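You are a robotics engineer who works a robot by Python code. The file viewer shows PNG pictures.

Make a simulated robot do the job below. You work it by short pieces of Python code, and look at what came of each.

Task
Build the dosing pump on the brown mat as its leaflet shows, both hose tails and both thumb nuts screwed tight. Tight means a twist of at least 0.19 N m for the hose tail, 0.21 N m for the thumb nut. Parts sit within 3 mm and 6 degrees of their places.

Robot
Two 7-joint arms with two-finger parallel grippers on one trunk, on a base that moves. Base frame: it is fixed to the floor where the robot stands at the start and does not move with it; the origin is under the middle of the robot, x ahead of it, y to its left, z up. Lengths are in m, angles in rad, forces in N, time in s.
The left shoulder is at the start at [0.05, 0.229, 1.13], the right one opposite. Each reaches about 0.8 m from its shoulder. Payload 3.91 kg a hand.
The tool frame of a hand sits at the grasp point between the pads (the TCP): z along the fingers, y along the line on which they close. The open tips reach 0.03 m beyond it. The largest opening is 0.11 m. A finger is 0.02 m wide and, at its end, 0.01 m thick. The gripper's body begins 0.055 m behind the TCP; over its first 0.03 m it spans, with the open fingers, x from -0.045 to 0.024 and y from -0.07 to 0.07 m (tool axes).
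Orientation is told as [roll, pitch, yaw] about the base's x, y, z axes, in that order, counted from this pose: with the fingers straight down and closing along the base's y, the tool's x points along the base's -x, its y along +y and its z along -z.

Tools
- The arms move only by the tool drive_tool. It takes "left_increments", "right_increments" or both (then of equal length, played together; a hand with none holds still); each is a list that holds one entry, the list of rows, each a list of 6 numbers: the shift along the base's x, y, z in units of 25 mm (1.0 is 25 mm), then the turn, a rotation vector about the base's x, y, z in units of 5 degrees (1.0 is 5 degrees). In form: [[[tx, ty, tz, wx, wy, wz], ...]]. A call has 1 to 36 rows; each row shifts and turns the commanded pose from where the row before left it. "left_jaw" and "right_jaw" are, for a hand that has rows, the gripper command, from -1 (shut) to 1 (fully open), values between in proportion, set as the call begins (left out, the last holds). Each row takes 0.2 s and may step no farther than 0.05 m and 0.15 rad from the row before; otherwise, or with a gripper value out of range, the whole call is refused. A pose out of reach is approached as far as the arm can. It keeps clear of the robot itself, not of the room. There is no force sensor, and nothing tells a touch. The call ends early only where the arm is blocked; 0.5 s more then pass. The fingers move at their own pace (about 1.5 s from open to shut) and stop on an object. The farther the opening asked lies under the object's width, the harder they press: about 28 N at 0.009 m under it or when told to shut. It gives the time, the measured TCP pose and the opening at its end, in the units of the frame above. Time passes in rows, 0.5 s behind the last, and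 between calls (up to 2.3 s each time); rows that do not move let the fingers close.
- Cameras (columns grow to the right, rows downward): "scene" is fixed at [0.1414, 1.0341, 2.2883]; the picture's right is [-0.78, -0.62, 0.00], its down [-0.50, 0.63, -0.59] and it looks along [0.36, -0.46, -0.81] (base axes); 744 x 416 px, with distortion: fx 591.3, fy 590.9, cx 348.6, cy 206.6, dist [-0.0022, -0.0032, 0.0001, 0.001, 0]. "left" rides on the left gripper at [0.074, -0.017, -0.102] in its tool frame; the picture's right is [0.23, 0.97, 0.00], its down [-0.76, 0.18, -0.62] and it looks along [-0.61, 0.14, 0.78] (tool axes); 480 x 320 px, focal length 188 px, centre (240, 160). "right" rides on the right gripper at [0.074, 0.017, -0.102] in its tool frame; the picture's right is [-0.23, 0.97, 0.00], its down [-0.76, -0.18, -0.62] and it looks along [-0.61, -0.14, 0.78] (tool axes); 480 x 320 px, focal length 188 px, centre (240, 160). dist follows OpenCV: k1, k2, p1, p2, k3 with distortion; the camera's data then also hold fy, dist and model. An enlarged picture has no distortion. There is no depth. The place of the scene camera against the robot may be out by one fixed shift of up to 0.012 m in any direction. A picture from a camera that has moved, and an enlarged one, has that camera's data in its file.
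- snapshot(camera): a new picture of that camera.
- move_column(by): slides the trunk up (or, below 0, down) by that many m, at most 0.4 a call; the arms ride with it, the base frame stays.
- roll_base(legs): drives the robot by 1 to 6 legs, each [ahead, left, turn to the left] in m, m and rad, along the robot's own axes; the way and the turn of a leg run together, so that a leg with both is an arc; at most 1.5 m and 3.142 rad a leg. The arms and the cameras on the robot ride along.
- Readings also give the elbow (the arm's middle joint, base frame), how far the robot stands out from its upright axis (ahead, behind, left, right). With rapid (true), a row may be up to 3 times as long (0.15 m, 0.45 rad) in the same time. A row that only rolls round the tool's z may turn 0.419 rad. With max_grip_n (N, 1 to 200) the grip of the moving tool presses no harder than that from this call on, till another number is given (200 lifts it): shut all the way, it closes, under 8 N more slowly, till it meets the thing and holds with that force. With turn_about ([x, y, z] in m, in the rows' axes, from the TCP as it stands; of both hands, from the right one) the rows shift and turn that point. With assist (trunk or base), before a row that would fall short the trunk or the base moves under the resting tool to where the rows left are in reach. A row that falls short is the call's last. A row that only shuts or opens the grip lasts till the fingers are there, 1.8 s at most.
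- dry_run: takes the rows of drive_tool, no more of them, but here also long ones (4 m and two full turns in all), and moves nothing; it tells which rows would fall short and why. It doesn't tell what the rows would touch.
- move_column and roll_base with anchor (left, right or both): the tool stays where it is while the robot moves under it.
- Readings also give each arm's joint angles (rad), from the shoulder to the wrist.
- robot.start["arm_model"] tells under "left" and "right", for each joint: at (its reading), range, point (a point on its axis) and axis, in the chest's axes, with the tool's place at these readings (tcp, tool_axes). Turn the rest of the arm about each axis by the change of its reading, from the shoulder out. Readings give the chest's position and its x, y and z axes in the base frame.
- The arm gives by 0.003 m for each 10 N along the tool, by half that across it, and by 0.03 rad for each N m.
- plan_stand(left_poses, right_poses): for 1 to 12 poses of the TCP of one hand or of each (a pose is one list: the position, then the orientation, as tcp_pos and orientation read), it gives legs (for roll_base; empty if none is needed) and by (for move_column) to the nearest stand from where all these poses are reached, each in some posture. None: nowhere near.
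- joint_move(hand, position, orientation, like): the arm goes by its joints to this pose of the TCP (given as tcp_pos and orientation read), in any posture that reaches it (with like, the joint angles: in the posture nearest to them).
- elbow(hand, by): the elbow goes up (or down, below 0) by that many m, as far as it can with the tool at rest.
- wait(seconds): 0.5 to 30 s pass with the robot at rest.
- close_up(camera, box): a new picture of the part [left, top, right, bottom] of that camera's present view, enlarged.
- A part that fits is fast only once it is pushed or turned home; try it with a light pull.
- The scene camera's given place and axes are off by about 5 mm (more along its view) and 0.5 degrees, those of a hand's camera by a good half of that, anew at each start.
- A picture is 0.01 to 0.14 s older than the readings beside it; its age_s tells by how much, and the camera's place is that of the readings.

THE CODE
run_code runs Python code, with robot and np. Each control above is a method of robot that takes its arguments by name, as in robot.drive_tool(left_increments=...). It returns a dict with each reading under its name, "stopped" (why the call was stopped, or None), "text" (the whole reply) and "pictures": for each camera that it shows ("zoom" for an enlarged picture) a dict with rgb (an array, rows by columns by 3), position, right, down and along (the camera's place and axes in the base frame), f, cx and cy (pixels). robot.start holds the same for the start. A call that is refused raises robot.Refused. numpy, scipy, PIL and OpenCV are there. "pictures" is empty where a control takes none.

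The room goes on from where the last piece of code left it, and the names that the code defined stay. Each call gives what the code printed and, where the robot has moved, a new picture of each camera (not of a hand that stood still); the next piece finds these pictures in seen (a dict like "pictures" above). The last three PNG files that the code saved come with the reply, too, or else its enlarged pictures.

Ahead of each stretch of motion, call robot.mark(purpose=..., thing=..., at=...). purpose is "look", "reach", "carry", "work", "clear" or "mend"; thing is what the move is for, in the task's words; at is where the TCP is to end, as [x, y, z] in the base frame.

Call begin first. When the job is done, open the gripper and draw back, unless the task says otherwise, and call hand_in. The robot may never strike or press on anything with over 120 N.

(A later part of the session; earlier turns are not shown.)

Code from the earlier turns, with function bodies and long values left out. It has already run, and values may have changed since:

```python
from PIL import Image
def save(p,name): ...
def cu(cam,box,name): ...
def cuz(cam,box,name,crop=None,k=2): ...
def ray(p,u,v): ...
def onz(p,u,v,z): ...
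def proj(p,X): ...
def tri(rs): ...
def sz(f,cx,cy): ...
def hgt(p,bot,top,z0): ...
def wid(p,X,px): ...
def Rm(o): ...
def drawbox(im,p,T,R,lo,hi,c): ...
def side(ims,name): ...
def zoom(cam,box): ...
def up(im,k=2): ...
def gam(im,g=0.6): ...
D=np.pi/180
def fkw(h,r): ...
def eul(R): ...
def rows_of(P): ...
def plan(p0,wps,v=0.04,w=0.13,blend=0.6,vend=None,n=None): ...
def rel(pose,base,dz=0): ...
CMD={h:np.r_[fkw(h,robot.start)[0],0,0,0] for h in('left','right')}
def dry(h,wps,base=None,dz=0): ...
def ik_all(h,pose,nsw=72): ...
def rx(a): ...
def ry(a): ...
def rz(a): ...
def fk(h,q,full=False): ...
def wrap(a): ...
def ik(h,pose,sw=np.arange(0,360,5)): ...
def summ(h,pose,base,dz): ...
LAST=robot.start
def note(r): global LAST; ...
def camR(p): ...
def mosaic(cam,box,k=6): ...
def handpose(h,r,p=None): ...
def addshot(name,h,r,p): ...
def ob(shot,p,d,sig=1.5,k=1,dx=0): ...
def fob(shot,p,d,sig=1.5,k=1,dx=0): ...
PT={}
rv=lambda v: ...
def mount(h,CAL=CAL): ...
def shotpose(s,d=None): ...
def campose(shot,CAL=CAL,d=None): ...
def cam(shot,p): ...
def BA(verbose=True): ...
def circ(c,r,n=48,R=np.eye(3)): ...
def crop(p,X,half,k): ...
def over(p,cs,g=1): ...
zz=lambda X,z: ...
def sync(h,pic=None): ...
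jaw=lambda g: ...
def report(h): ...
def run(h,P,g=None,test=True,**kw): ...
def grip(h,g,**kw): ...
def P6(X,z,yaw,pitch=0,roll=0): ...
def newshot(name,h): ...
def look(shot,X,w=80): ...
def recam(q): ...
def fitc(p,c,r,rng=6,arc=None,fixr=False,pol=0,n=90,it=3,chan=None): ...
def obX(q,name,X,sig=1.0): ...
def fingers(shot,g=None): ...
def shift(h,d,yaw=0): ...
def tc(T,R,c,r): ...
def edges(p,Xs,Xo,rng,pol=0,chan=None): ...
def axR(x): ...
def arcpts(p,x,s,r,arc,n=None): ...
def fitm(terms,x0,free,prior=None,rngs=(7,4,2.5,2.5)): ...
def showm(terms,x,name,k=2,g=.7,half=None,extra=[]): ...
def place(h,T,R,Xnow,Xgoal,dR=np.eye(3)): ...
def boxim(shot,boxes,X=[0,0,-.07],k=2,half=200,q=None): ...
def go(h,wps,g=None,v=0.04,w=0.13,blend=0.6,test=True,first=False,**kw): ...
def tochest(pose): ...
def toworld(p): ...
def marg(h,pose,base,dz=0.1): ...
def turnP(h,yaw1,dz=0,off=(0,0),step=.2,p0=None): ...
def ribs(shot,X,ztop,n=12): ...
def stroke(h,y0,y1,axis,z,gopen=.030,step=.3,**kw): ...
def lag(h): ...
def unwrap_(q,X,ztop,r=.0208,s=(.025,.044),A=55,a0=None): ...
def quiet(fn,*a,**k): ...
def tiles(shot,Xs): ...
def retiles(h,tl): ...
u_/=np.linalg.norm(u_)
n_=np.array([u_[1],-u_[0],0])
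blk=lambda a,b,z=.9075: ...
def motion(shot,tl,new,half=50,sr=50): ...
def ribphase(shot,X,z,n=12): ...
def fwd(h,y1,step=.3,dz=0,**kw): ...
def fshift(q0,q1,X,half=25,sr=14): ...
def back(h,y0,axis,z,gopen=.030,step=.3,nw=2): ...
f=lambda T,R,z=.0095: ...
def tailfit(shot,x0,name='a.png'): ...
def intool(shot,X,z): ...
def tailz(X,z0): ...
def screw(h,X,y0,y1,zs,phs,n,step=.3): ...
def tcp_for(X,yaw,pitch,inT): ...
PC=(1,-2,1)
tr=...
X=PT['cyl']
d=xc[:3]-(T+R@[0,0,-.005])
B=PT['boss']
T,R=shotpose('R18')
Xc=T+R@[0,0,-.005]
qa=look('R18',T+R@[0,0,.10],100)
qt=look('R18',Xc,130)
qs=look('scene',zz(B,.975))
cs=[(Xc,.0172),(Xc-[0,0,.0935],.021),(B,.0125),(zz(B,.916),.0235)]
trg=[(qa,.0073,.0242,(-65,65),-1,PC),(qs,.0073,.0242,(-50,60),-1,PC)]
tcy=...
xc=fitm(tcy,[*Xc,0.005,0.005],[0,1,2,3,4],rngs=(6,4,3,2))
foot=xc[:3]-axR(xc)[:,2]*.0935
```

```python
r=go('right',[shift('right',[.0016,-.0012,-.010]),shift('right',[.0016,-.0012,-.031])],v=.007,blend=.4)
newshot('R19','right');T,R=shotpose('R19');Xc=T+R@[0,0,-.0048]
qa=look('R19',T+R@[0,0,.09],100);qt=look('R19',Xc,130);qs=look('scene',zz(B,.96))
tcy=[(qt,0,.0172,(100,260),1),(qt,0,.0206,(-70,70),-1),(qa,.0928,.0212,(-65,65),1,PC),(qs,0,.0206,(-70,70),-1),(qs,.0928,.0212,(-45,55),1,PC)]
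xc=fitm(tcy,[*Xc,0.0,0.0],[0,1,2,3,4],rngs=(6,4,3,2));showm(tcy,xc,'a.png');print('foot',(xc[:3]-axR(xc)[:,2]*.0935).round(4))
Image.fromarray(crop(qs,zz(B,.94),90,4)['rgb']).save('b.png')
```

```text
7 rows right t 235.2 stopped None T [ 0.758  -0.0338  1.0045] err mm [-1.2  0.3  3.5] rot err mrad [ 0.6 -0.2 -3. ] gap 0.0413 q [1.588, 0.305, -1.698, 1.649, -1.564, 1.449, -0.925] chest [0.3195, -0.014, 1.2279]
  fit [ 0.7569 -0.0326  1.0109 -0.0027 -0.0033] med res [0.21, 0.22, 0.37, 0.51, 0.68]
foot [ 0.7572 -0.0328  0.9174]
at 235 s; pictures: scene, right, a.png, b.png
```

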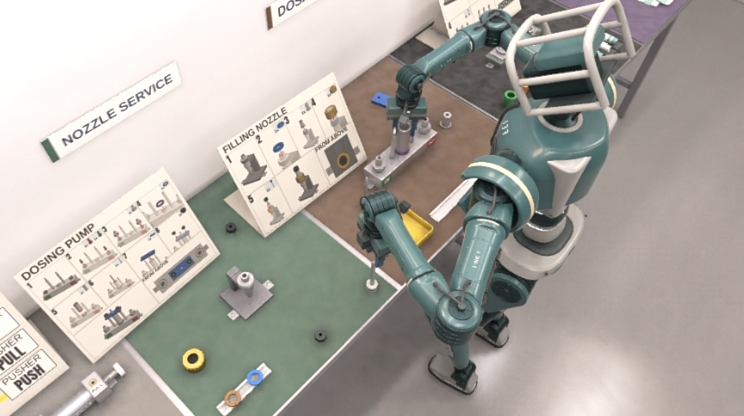

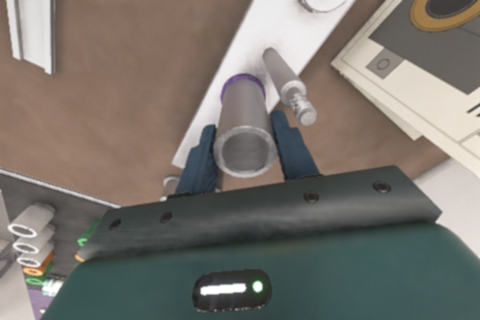

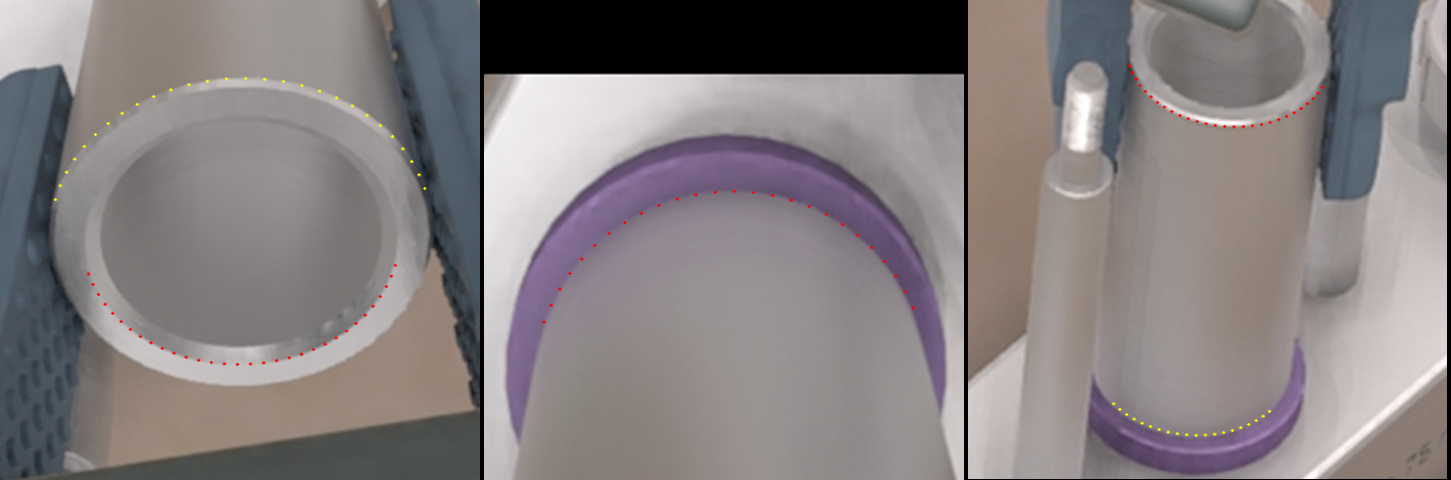

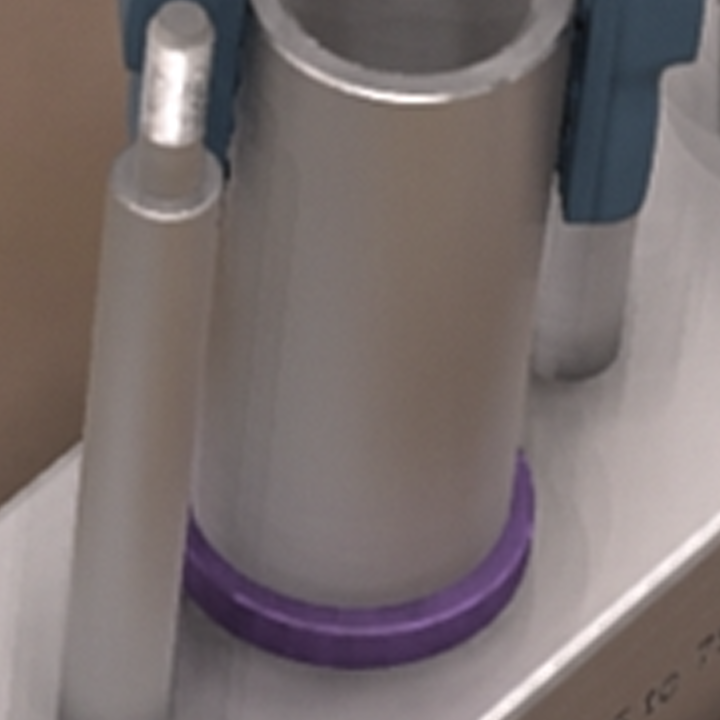

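```python
robot.mark(purpose='clear',thing='cylinder',at=[0.759,-0.034,1.09])
P=plan(CMD['right'],[shift('right',[0,0,.088])],v=.03,blend=.5);r=run('right',np.vstack([P[:1],P[:1],P]),0.066)
X=PT['hc'];a=PT['h1']-PT['h2'];yawp=np.arctan2(a[1],a[0])/D-180;print(yawp)
robot.mark(purpose='reach',thing='blue plate',at=[float(X[0]),float(X[1]),0.895])
r=go('right',[P6([.78,-.07],1.11,-65),P6(X+[-.01,0,0],1.06,yawp+8),P6(X,1.0,yawp),P6(X,.94,yawp)],w=.14)
newshot('R20','right');T,R=shotpose('R20');qa=look('R20',X+[.01,0,0],220);qs=look('scene',zz(B,1.0))
a=a/np.linalg.norm(a);b=np.array([-a[1],a[0],0])
cs=[(PT['h1'],.0045),(PT['hc'],.0065),(PT['h2'],.0045),np.array([X+a*i*.061+b*j*.024 for i in(-1,1) for j in(-1,1)]),fingers('R20')]
side([up(over(qa,cs,.8),2),over(crop(qs,zz(B,.97),160,2),[(zz(B,1.01),.0206)])],'a.png')
```

```text
7 rows right t 237.4 stopped None T [ 0.7588 -0.034   1.0894] err mm [-0.3  0.2  0.4] rot err mrad [ 0.7 -0.3 -3.6] gap 0.0657 q [1.717, 0.311, -1.59, 1.642, -1.431, 1.587, -0.935] chest [0.3199, -0.0139, 1.2277]
-170.12320391625258
20 rows right t 241.7 stopped None T [ 0.9254 -0.2127  0.94  ] err mm [ 0.8 -0.6  0. ] rot err mrad [ 2.9  5.1 -3.8] gap 0.0657 q [1.48, 0.377, -1.763, 0.901, -1.492, 1.344, 0.351] chest [0.3198, -0.0161, 1.2274]
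at 242 s; pictures: scene, right, a.png
```

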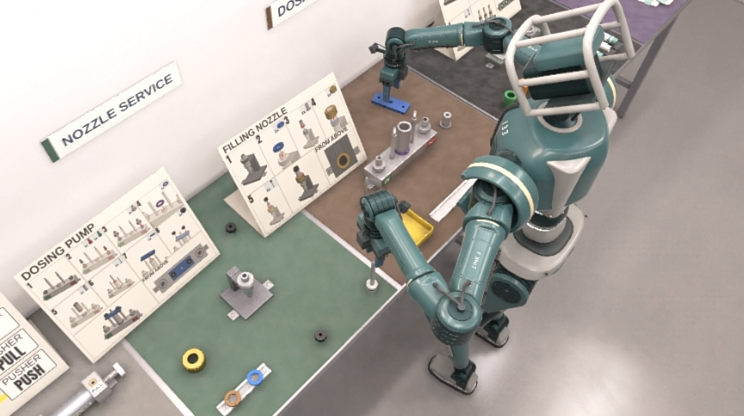

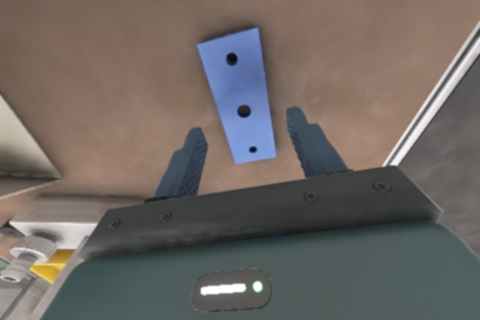

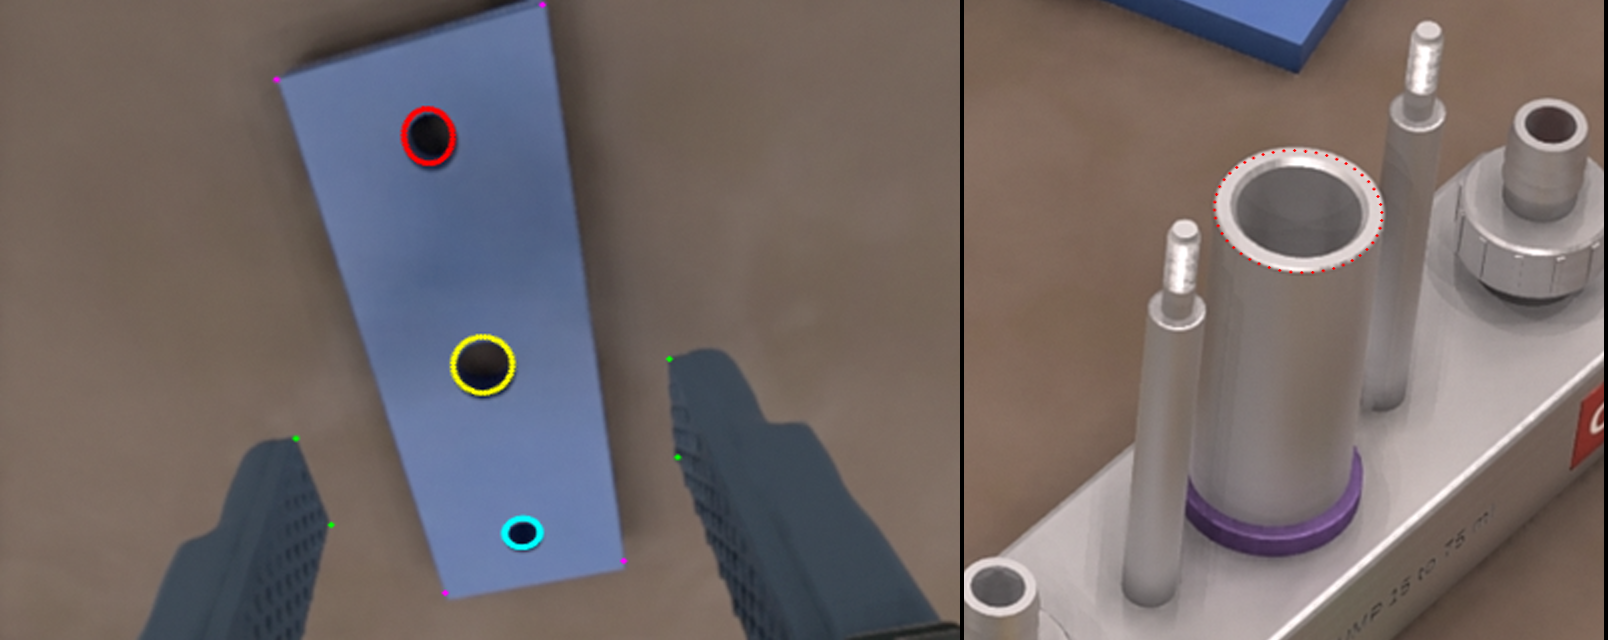

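```python
ob('R20',qa,dict(h1=(429,140),hc=(483,367),h2=(523,534)),1,2)
X=PT['plunger'];T,R=shotpose('L18');d=X-(T+R@[0,0,-.010]);print(d.round(4))
robot.mark(purpose='reach',thing='plunger',at=[float(X[0]),float(X[1]),0.9885])
r=go('left',[shift('left',d)],v=.02,blend=.4)
r=run('left',np.array([CMD['left']]*2),0.0)
robot.mark(purpose='carry',thing='plunger',at=[float(B[0]),float(B[1]),1.05])
r=go('left',[P6(CMD['left'],1.05,65),P6([.60,.28],1.14,62),P6(B-n_*.075,1.172,55),P6(B,1.172,55),P6(B,1.156,55)],v=[.025,.035,.04,.025,.015])
newshot('L19','left');T,R=shotpose('L19');Xp=T+R@[0,0,-.010]
qa=look('L19',T+R@[0,0,.135],80);qt=look('L19',Xp,80);qs=look('scene',zz(B,1.04))
cs=[(Xp,.004),(Xp-[0,0,.136],.015),(Xp-[0,0,.118],.015),(zz(B,1.01),.0206),(zz(B,1.01),.0172)]
side([up(over(qa,cs,.8),1.2),up(over(qt,cs,.8),1.2),over(crop(qs,zz(B,1.03),96,2),cs,.8)],'a.png')
```

```text
[ 0.0011 -0.0005 -0.061 ]
5 rows left t 243.2 stopped None T [0.5545 0.3881 0.9887] err mm [-0.9  0.3 -0.3] rot err mrad [-1.   0.3 -0.3] gap 0.036 q [1.388, 1.913, -1.632, 2.4, -1.702, 1.368, -1.504] chest [0.3198, -0.0161, 1.2274]
1 rows left t 243.9 stopped None T [0.5544 0.3878 0.9887] err mm [-1.  -0.  -0.3] rot err mrad [-1.1  0.3 -1. ] gap 0.0113 q [1.388, 1.913, -1.632, 2.402, -1.702, 1.368, -1.504] chest [0.3198, -0.0161, 1.2274]
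22 rows left t 248.6 stopped None T [ 0.7568 -0.0328  1.1546] err mm [-0.7  0.2 -1.4] rot err mrad [-1.3  0.9  3.3] gap 0.0112 q [1.751, 0.185, -1.426, 1.504, -1.401, 1.756, -0.829] chest [0.3207, -0.015, 1.2277]
at 249 s; pictures: scene, left, a.png
```

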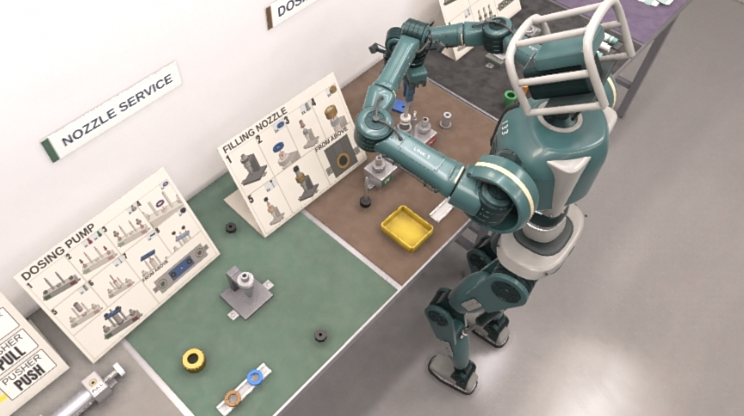

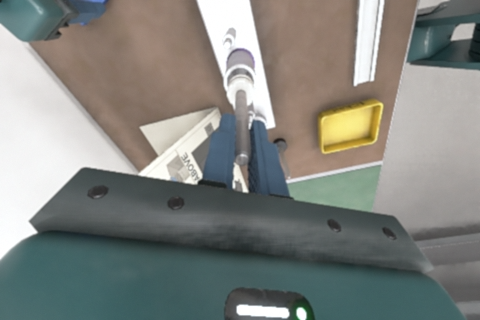

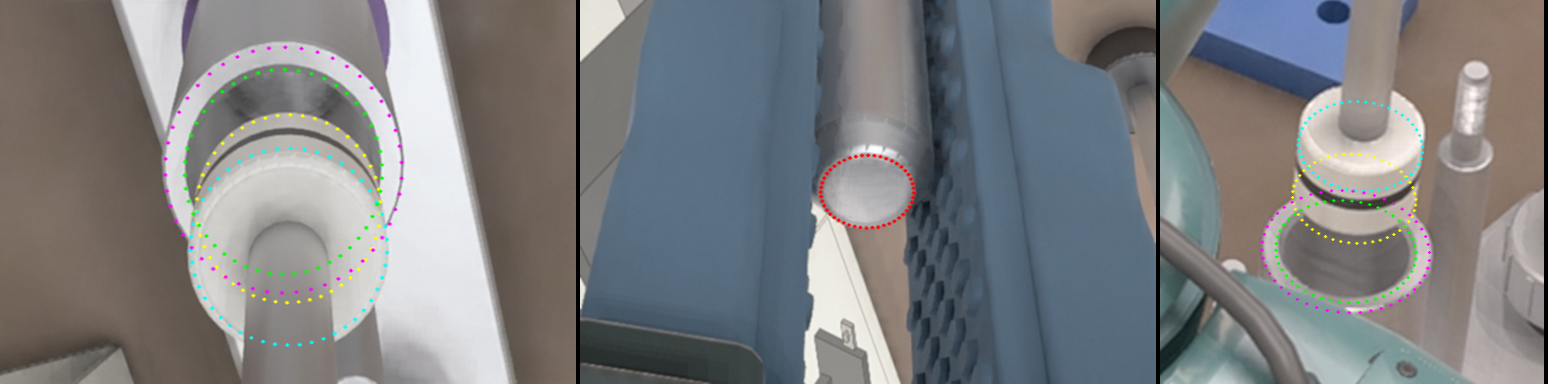

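```python
trim=[(qa,0,.0172,(-90,90),1),(qa,0,.0206,(-90,90),-1),(qs,0,.0172,(-60,110),1),(qs,0,.0206,(-60,110),-1)]
xm=fitm(trim,[*zz(B,1.0103),0,0],[0,1,2],rngs=(4,3,2));showm(trim,xm,'b.png')
tp=[(qa,0,lambda x:x[5],(-50,50),-1),(qa,lambda x:x[6],lambda x:x[5],(-50,50),1),(qs,0,lambda x:x[5],(-65,65),-1),(qs,lambda x:x[6],lambda x:x[5],(-65,65),1)]
x0=T+R@[0.0005,0,.1148]
xp=fitm(tp,[*x0,0,0,.0153,.0035],[0,1,2,5,6],rngs=(5,3,2),prior=lambda x:[(x[5]-.0153)/.0002]);showm(tp,xp,'a.png');print((R.T@(xp[:3]-T)*1e3).round(1),xm[:3].round(4))
```

```text
fit [ 0.7573 -0.0338  1.0107  0.      0.    ] med res [0.31, 0.28, 0.69, 0.29]
  fit [ 0.7567 -0.0333  1.0441  0.      0.      0.0154  0.0036] med res [0.15, 0.24, 0.21, 0.34]
[  0.4  -0.3 111.1] [ 0.7573 -0.0338  1.0107]
at 249 s; pictures: b.png, a.png
```

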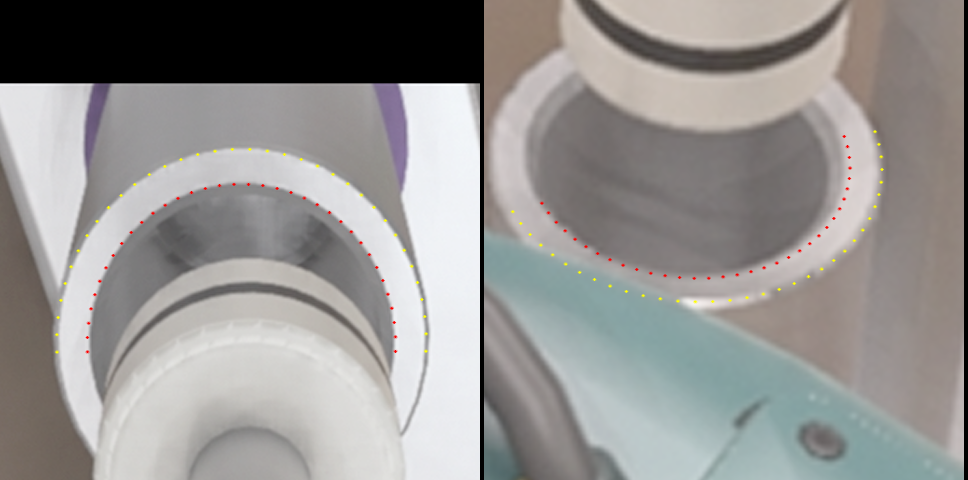

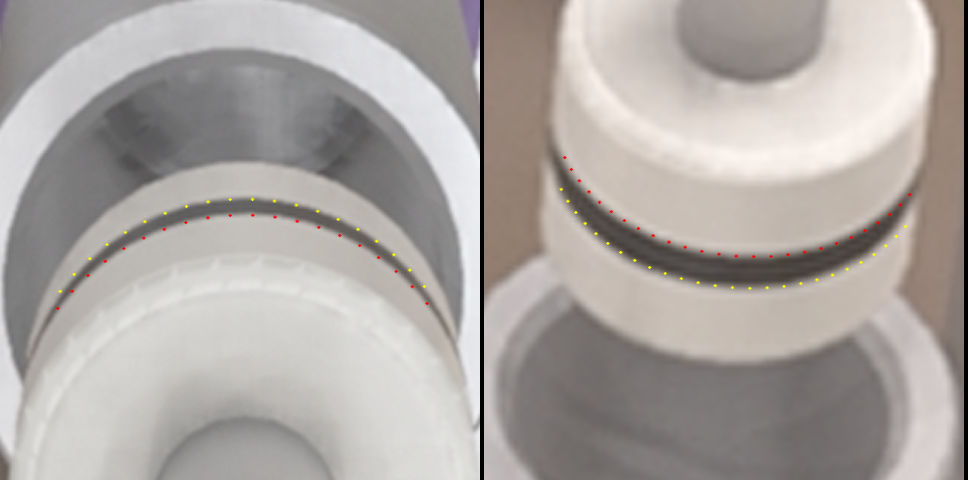

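```python
r=go('left',[shift('left',[.0006,-.0003,-.008]),shift('left',[.0006,-.0003,-.040])],v=.007,blend=.4)
e=handpose('left',LAST)[0][2]-CMD['left'][2]
if e<.002 and not r['stopped']:
    r=go('left',[shift('left',[.0002,.0004,-.055]),shift('left',[.0002,.0005,-.068])],v=[.014,.006],blend=.4)
newshot('L20','left');T,R=shotpose('L20');Xp=T+R@[0,0,-.010];print(Xp.round(4))
qa=look('L20',T+R@[0,0,.02],170);qs=look('scene',zz(B,1.0))
cs=[(Xp,.004),(zz(B,1.0103),.0206),(zz(B,.916),.0235)]
side([up(over(qa,cs,.8),1.5),over(crop(qs,zz(B,1.0),160,1.5),cs,.8)],'a.png')
```

```text
8 rows left t 250.5 stopped None T [ 0.7582 -0.0329  1.1164] err mm [0.1 0.3 0.4] rot err mrad [-1.8  2.3  3.6] gap 0.0112 q [1.688, 0.195, -1.47, 1.539, -1.457, 1.696, -0.819] chest [0.3207, -0.015, 1.2277]
8 rows left t 252.3 stopped None T [ 0.7579 -0.0326  1.0512] err mm [-0.4  0.1  3.2] rot err mrad [-1.7  0.6  3.8] gap 0.0112 q [1.583, 0.208, -1.546, 1.573, -1.557, 1.595, -0.81] chest [0.3202, -0.015, 1.2278]
[ 0.7575 -0.0324  1.0617]
at 252 s; pictures: scene, left, a.png
```

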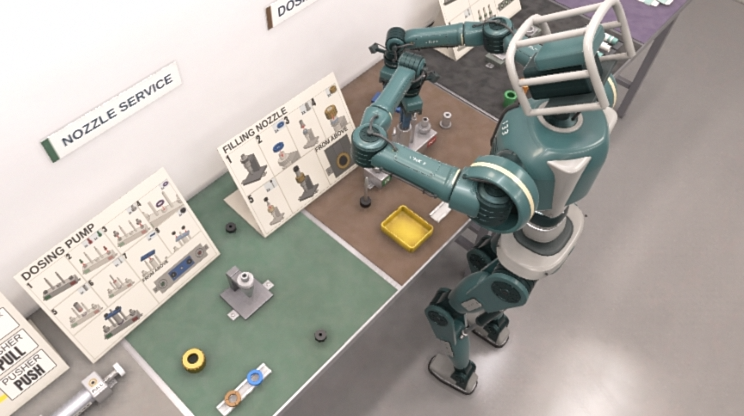

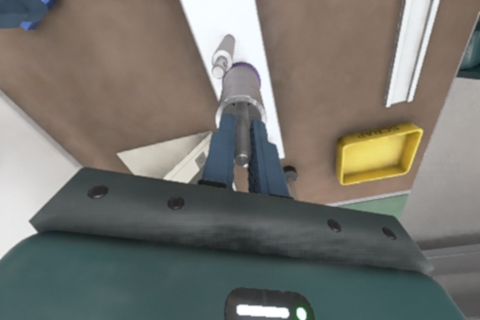

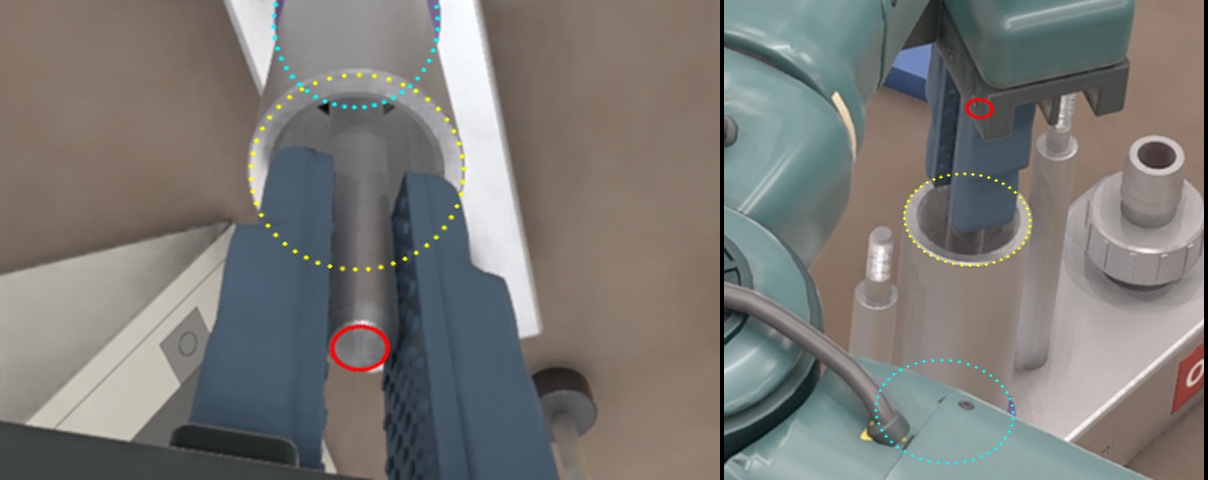

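```python
robot.mark(purpose='clear',thing='plunger',at=[0.758,-0.033,1.125])
P=plan(CMD['left'],[P6(CMD['left'],1.122,55)],v=.03,blend=.5);r=run('left',np.vstack([P[:1],P[:1],P]),0.048)
X=PT['nut1'];print(X.round(4))
robot.mark(purpose='reach',thing='thumb nut',at=[float(X[0]),float(X[1]),0.898])
r=go('left',[P6([.72,.06],1.13,75),P6(X+[.02,-.04,0],1.06,165),P6(X,1.0,180),P6(X,.945,180)],w=.14)
newshot('L21','left');T,R=shotpose('L21');qa=look('L21',X-[0,0,.008],80);qs=look('scene',zz(B,1.035))
side([up(over(qa,[(X,.004),(X,.015),(zz(X,.8625),.015)],.5),2),over(crop(qs,zz(B,1.035),120,2.6),[(zz(B,1.0103),.0206),(zz(B,1.061),.004),(PT['st1'],.003),(PT['st2'],.003)])],'a.png')
```

```text
7 rows left t 254.7 stopped None T [ 0.7589 -0.0333  1.1226] err mm [ 0.6 -0.6  0.6] rot err mrad [-2.4  1.3  3.6] gap 0.0482 q [1.712, 0.197, -1.478, 1.534, -1.435, 1.693, -0.824] chest [0.3209, -0.0155, 1.2279]
[0.5693 0.5844 0.8834]
21 rows left t 259.2 stopped None T [0.5696 0.5848 0.9449] err mm [ 0.3  0.4 -0.1] rot err mrad [-1.9 -3.9 -5.2] gap 0.0482 q [1.511, 1.894, -1.824, 1.707, -1.592, 1.258, -0.188] chest [0.3207, -0.0154, 1.2279]
at 259 s; pictures: scene, left, a.png
```

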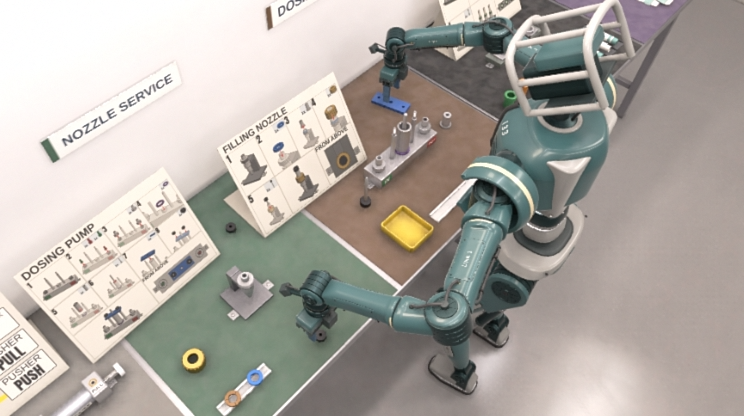

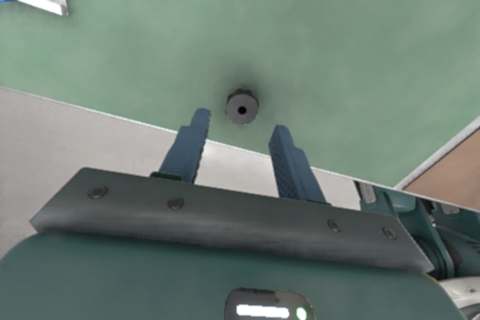

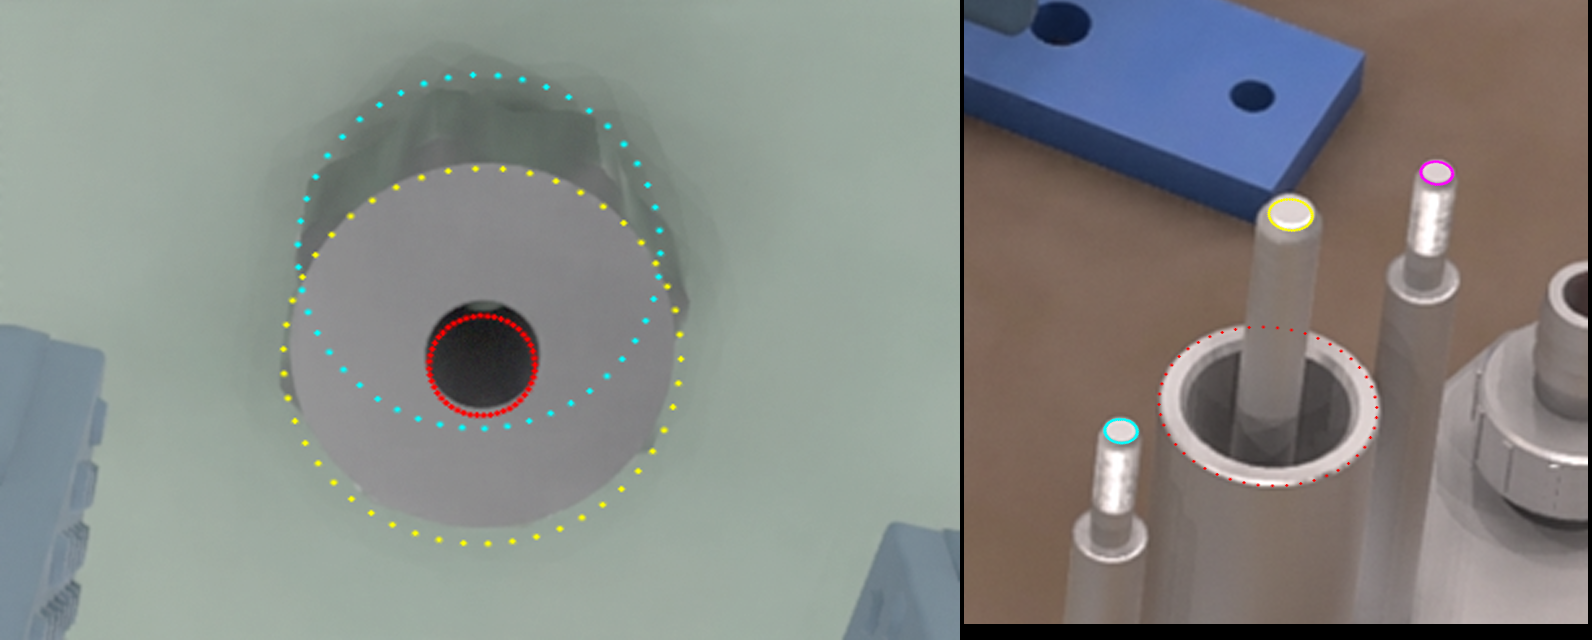

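```python
ob('L21',qa,dict(nut1=(483,354)),1,2);sd=BA(False);X=PT['hc'];T,R=shotpose('R20');a=PT['h1']-PT['h2'];yawp=np.arctan2(a[1],a[0])/D-180
d=X-(T+R@[0,0,.0215]);print(d.round(4),yawp,eul(R)[2]/D,X)
robot.mark(purpose='reach',thing='blue plate',at=[float(X[0]),float(X[1]),0.894])
r=go('right',[shift('right',d,yawp-eul(R)[2]/D)],v=.015,blend=.4)
r=run('right',np.array([CMD['right']]*2),0.0)
robot.mark(purpose='carry',thing='blue plate',at=[float(B[0]),float(B[1]),1.042])
yb=np.arctan2(u_[1],u_[0])/D-180;print(yb)
r=go('right',[P6(CMD['right'],.96,yawp),P6([.88,-.16],1.115,-150),P6(B+n_*.02,1.125,yb),P6(B,1.12,yb),P6(B,1.103,yb)],v=[.025,.04,.035,.02,.015])
newshot('R21','right');T,R=shotpose('R21');Hs=[T+R@[s*.046,0,.0215] for s in(1,0,-1)]
qa=look('R21',T+R@[.025,0,.03],200);qs=look('scene',zz(B,1.06))
cs=[(Hs[0],.0045),(Hs[1],.0065),(Hs[2],.0045),(PT['st1'],.003),(PT['st2'],.003),(zz(B,1.061),.004)]
side([up(over(qa,cs,.8),2),over(crop(qs,zz(B,1.06),160,2),cs,.8)],'a.png')
```

```text
[-0.0011  0.0005 -0.045 ] -170.1111213280879 -170.3043054275845 [ 0.9242736  -0.21217351  0.87351465]
5 rows right t 260.5 stopped None T [ 0.9237 -0.2129  0.8951] err mm [ 0.3 -1.3  0.1] rot err mrad [ 2.6  5.4 -3.9] gap 0.0657 q [1.4, 0.347, -1.77, 0.838, -1.515, 1.276, 0.323] chest [0.3208, -0.0155, 1.2279]
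1 rows right t 261.6 stopped None T [ 0.9246 -0.2131  0.896 ] err mm [ 1.2 -1.6  1. ] rot err mrad [ 3.4  4.3 -4.8] gap 0.0475 q [1.4, 0.344, -1.768, 0.829, -1.513, 1.276, 0.319] chest [0.3208, -0.0154, 1.2279]
-94.90976770545473
19 rows right t 265.8 stopped None T [ 0.7581 -0.0337  1.1027] err mm [ 0.6 -0.8 -0.3] rot err mrad [ 0.6 -0.9 -5.3] gap 0.0475 q [1.763, 0.307, -1.609, 1.639, -1.389, 1.576, -0.154] chest [0.3204, -0.0148, 1.2301]
at 266 s; pictures: scene, right, a.png
```

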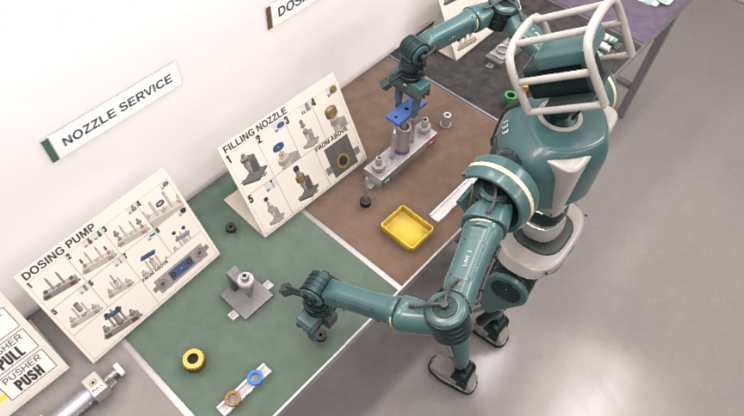

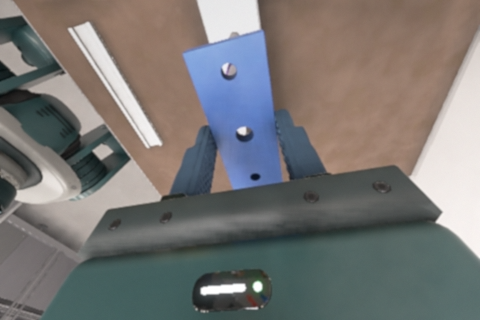

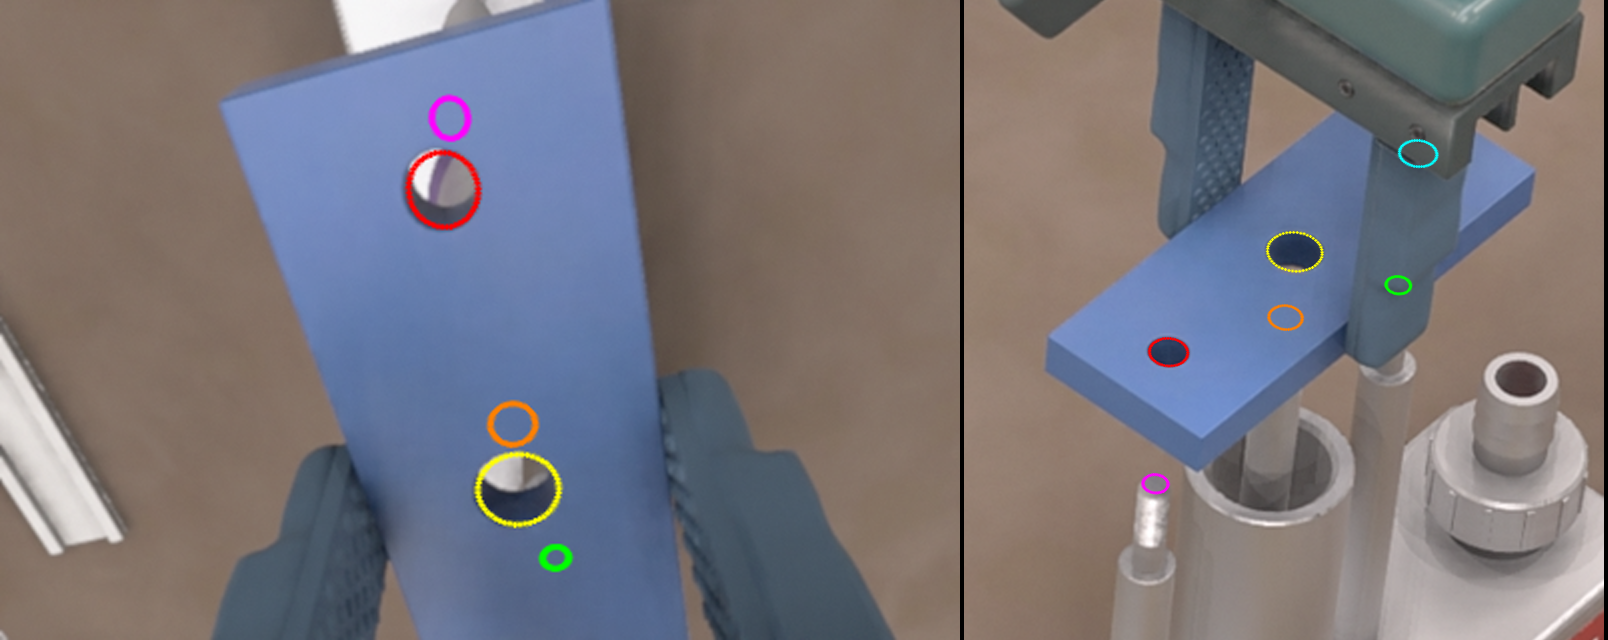

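```python
qs_prev=look('scene',zz(B,1.05));qs=qs_prev
q1=look('R21',Hs[0],80);q2=look('R21',Hs[1],80);q3=look('R21',Hs[2],80)
Hf=[]
for q,H,r_ in((q1,Hs[0],.0046),(q2,Hs[1],.0066)):
    t=[(q,0,lambda x:x[5],(-180,180),0),(qs,0,lambda x:x[5],(-180,180),1)]
    x=fitm(t,[*H,0,0,r_],[0,1,2,5],rngs=(6,3,2));Hf.append(x);showm(t,x,'a.png' if len(Hf)==1 else 'b.png')
x3=fitm([(q3,0,Hf[0][5],(-180,180),1)],[*zz(Hs[2],2*Hf[1][2]-Hf[0][2]),0,0],[0,1],rngs=(5,3,2))
xs=fitm([(qs,0,.003,(-180,180),-1)],[*PT['st1'],0,0],[0,1],rngs=(2,1.5))
print('holes',Hf[0][:3].round(4),Hf[1][:3].round(4),x3[:3].round(4));print('studs',PT['st1'].round(4),B.round(4),PT['st2'].round(4),'st1 in scene',xs[:3].round(4))
print('yaw plate',np.arctan2(*(Hf[0][:2]-x3[:2])[::-1])/D,np.arctan2(*(Hf[0][:2]-Hf[1][:2])[::-1])/D,'tool',eul(R)[2]/D+180,'block',np.arctan2(*(PT['st1']-PT['st2'])[1::-1])/D,np.arctan2(*(PT['IN']-PT['OUT'])[1::-1])/D)
```

```text
fit [0.7618 0.0116 1.082  0.     0.     0.005 ] med res [0.31, 0.63]
  fit [ 0.7577 -0.0341  1.0823  0.      0.      0.0069] med res [0.36, 0.56]
  fit [ 0.7535 -0.0797  1.0825  0.      0.    ] med res [0.65]
  fit [0.7618 0.0129 1.0386 0.     0.    ] med res [0.0]
holes [0.7618 0.0116 1.082 ] [ 0.7577 -0.0341  1.0823] [ 0.7535 -0.0797  1.0825]
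studs [0.7613 0.0127 1.0386] [ 0.7575 -0.0329  0.924 ] [ 0.7536 -0.0789  1.0385] st1 in scene [0.7618 0.0129 1.0386]
yaw plate 84.84400667662459 84.88588665589921 tool 84.7900843539481 block 85.14203892500852 85.0521813555442
at 266 s; pictures: a.png, b.png
```

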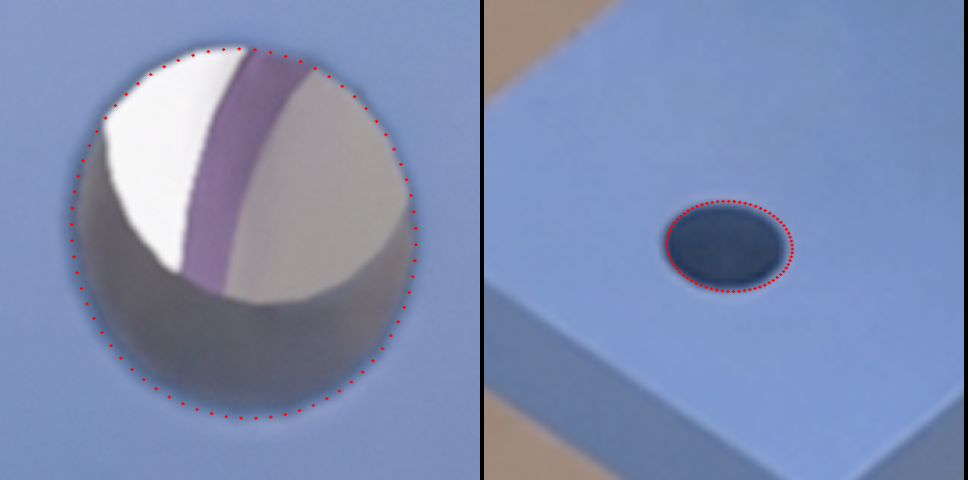

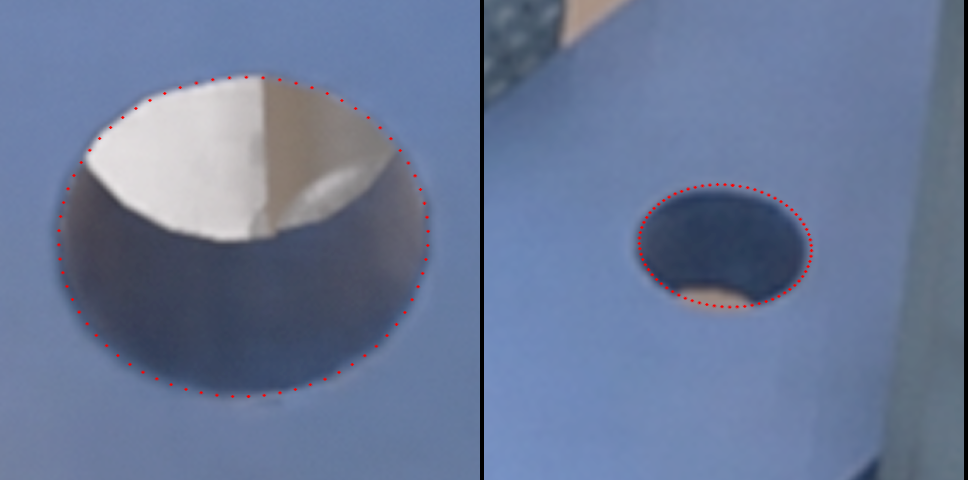

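```python
plateT=R.T@(Hf[1][:3]-T)
r=go('right',[shift('right',[0,.0011,-.005],.25),shift('right',[0,.0011,-.041],.25)],v=.006,blend=.4)
e=handpose('right',LAST)[0][2]-CMD['right'][2]
if e<.002 and not r['stopped']:
    r=go('right',[shift('right',[0,0,-.023])],v=.007,blend=.4)
newshot('R22','right');T,R=shotpose('R22');Xp=T+R@plateT;print(Xp.round(4))
qa=look('R22',T+R@[.025,0,.02],200);qs=look('scene',zz(B,1.02))
cs=[(zz(PT['st1'],1.0203),.005),(zz(B,1.0203),.0069),(PT['st1'],.003),(PT['st2'],.003),(zz(B,1.061),.004)]
side([up(over(qa,cs,.8),2),over(crop(qs,zz(B,1.02),160,2),cs,.8)],'a.png')
```

```text
9 rows right t 267.9 stopped None T [ 0.7583 -0.0323  1.0612] err mm [ 0.8 -0.4 -0.8] rot err mrad [ 0.1 -1.5 -3.4] gap 0.0475 q [1.695, 0.305, -1.656, 1.651, -1.459, 1.513, -0.152] chest [0.3205, -0.0149, 1.2301]
5 rows right t 269.1 stopped None T [ 0.7575 -0.0317  1.0432] err mm [0.  0.1 4.2] rot err mrad [ 3.1 -4.3 -0.7] gap 0.0475 q [1.663, 0.305, -1.676, 1.658, -1.491, 1.484, -0.145] chest [0.3199, -0.014, 1.2302]
[ 0.7575 -0.0319  1.0225]
at 269 s; pictures: scene, right, a.png
```

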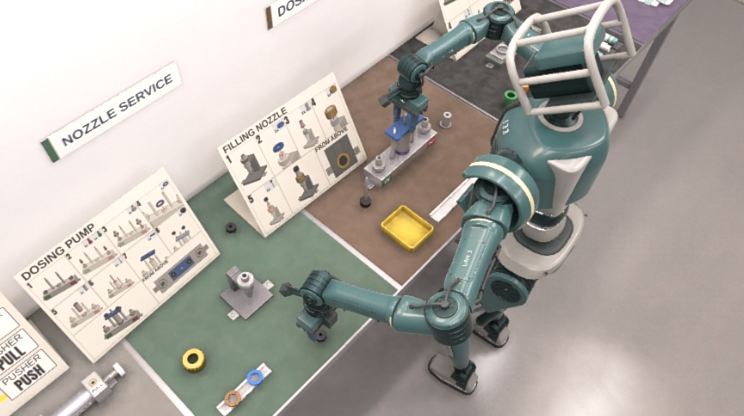

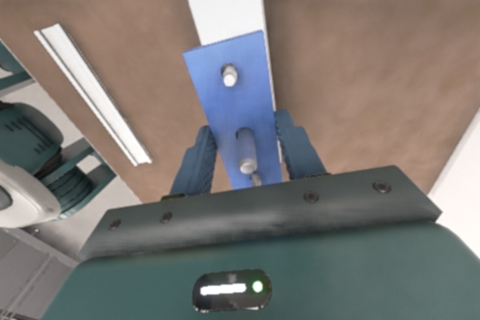

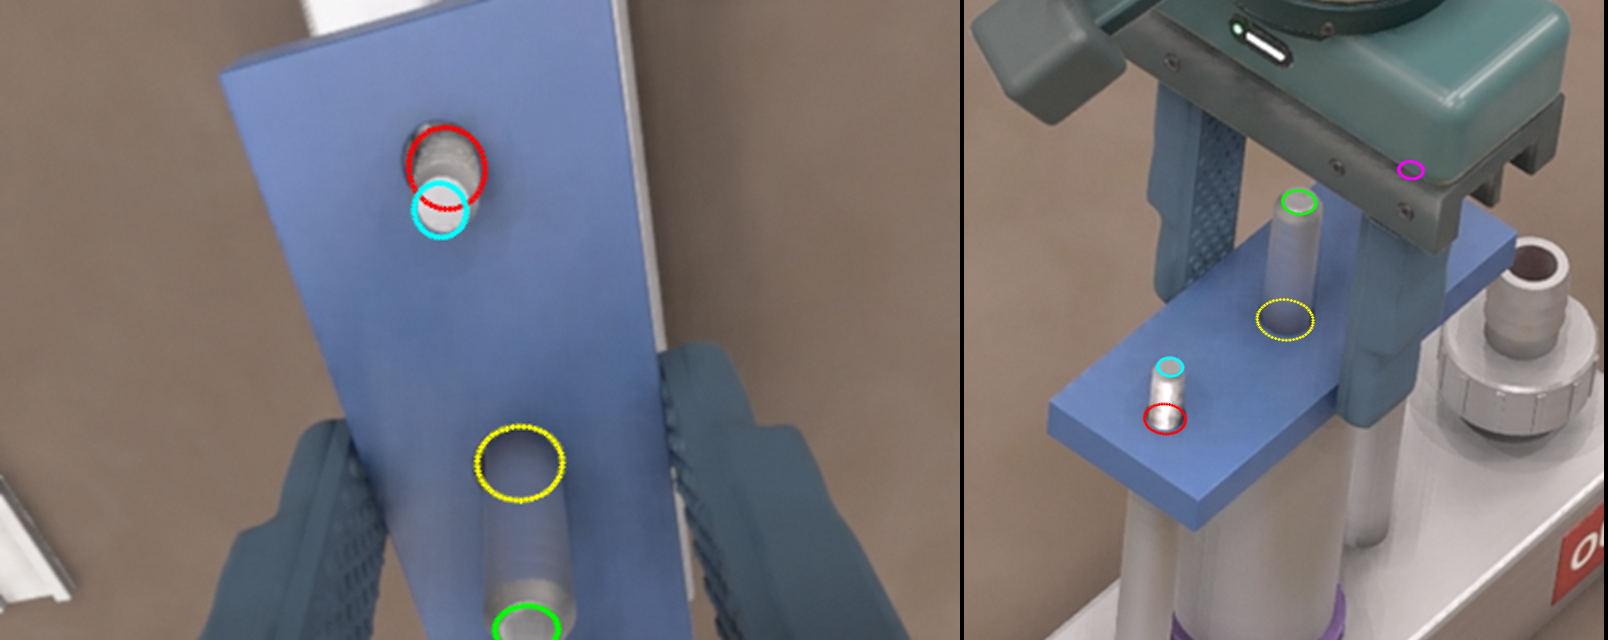

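```python
robot.mark(purpose='clear',thing='blue plate',at=[0.66,-0.33,1.14])
P=plan(CMD['right'],[shift('right',[0,0,.075]),P6([.74,-.12],1.14,-88),P6([.66,-.33],1.14,-65)],v=[.03,.04,.04],blend=.5);r=run('right',np.vstack([P[:1],P[:1],P]),0.075)
qs=look('scene',zz(B,1.02))
xs=[fitm([(qs,0,.003,(-180,180),-1)],[*PT[k],0,0],[0,1],rngs=(2,1.5)) for k in('st1','st2')]
ob('scene',qs,{k:tuple(proj(qs,x[:3])) for k,x in zip(('st1','st2'),xs)},.7)
Image.fromarray(over(crop(qs,zz(B,1.0),200,2),[np.array([zz(B+u_*i*.0625+n_*j*.024,1.0208) for i in(-1,1) for j in(-1,1)])])).save('b.png')
qa=look('L21',PT['nut1']-[0,0,.008],80)
tn=[(qa,0,lambda x:x[5],(-180,180),1),(qa,0,lambda x:x[6],(110,250),1),(qa,0,lambda x:x[6],(-60,60),-1)]
xn=fitm(tn,[*PT['nut1'],0,0,.0042,.0143],[0,1,5,6],rngs=(4,3,2));obX(qa,'nut1',xn[:3]);sd=BA(False);print(PT['nut1'].round(4),(sd['nut1']*1e3).round(1));qa=recam(qa)
Image.fromarray(up(over(qa,[(PT['nut1'],xn[5]),(PT['nut1'],xn[6]),(PT['nut1']-[0,0,.009],.0155),(zz(PT['nut1'],.8625),.0155)],.45),2)).save('a.png')
```

```text
15 rows right t 272.9 stopped None T [ 0.66   -0.3307  1.1424] err mm [-0.  -0.7  2.4] rot err mrad [ 7.6 -0.3 -1.2] gap 0.0749 q [1.812, 1.33, -1.461, 2.169, -1.319, 1.815, -1.133] chest [0.3198, -0.0152, 1.2296]
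  fit [0.7616 0.0127 1.0386 0.     0.    ] med res [0.19]
  fit [ 0.7537 -0.0791  1.0385  0.      0.    ] med res [0.18]
  fit [0.5695 0.5848 0.8831 0.     0.     0.0043 0.0145] med res [0.05, 0.42, 0.16]
[0.5697 0.5845 0.883 ] [0.4 0.4 1.2]
at 273 s; pictures: scene, right, b.png, a.png
```

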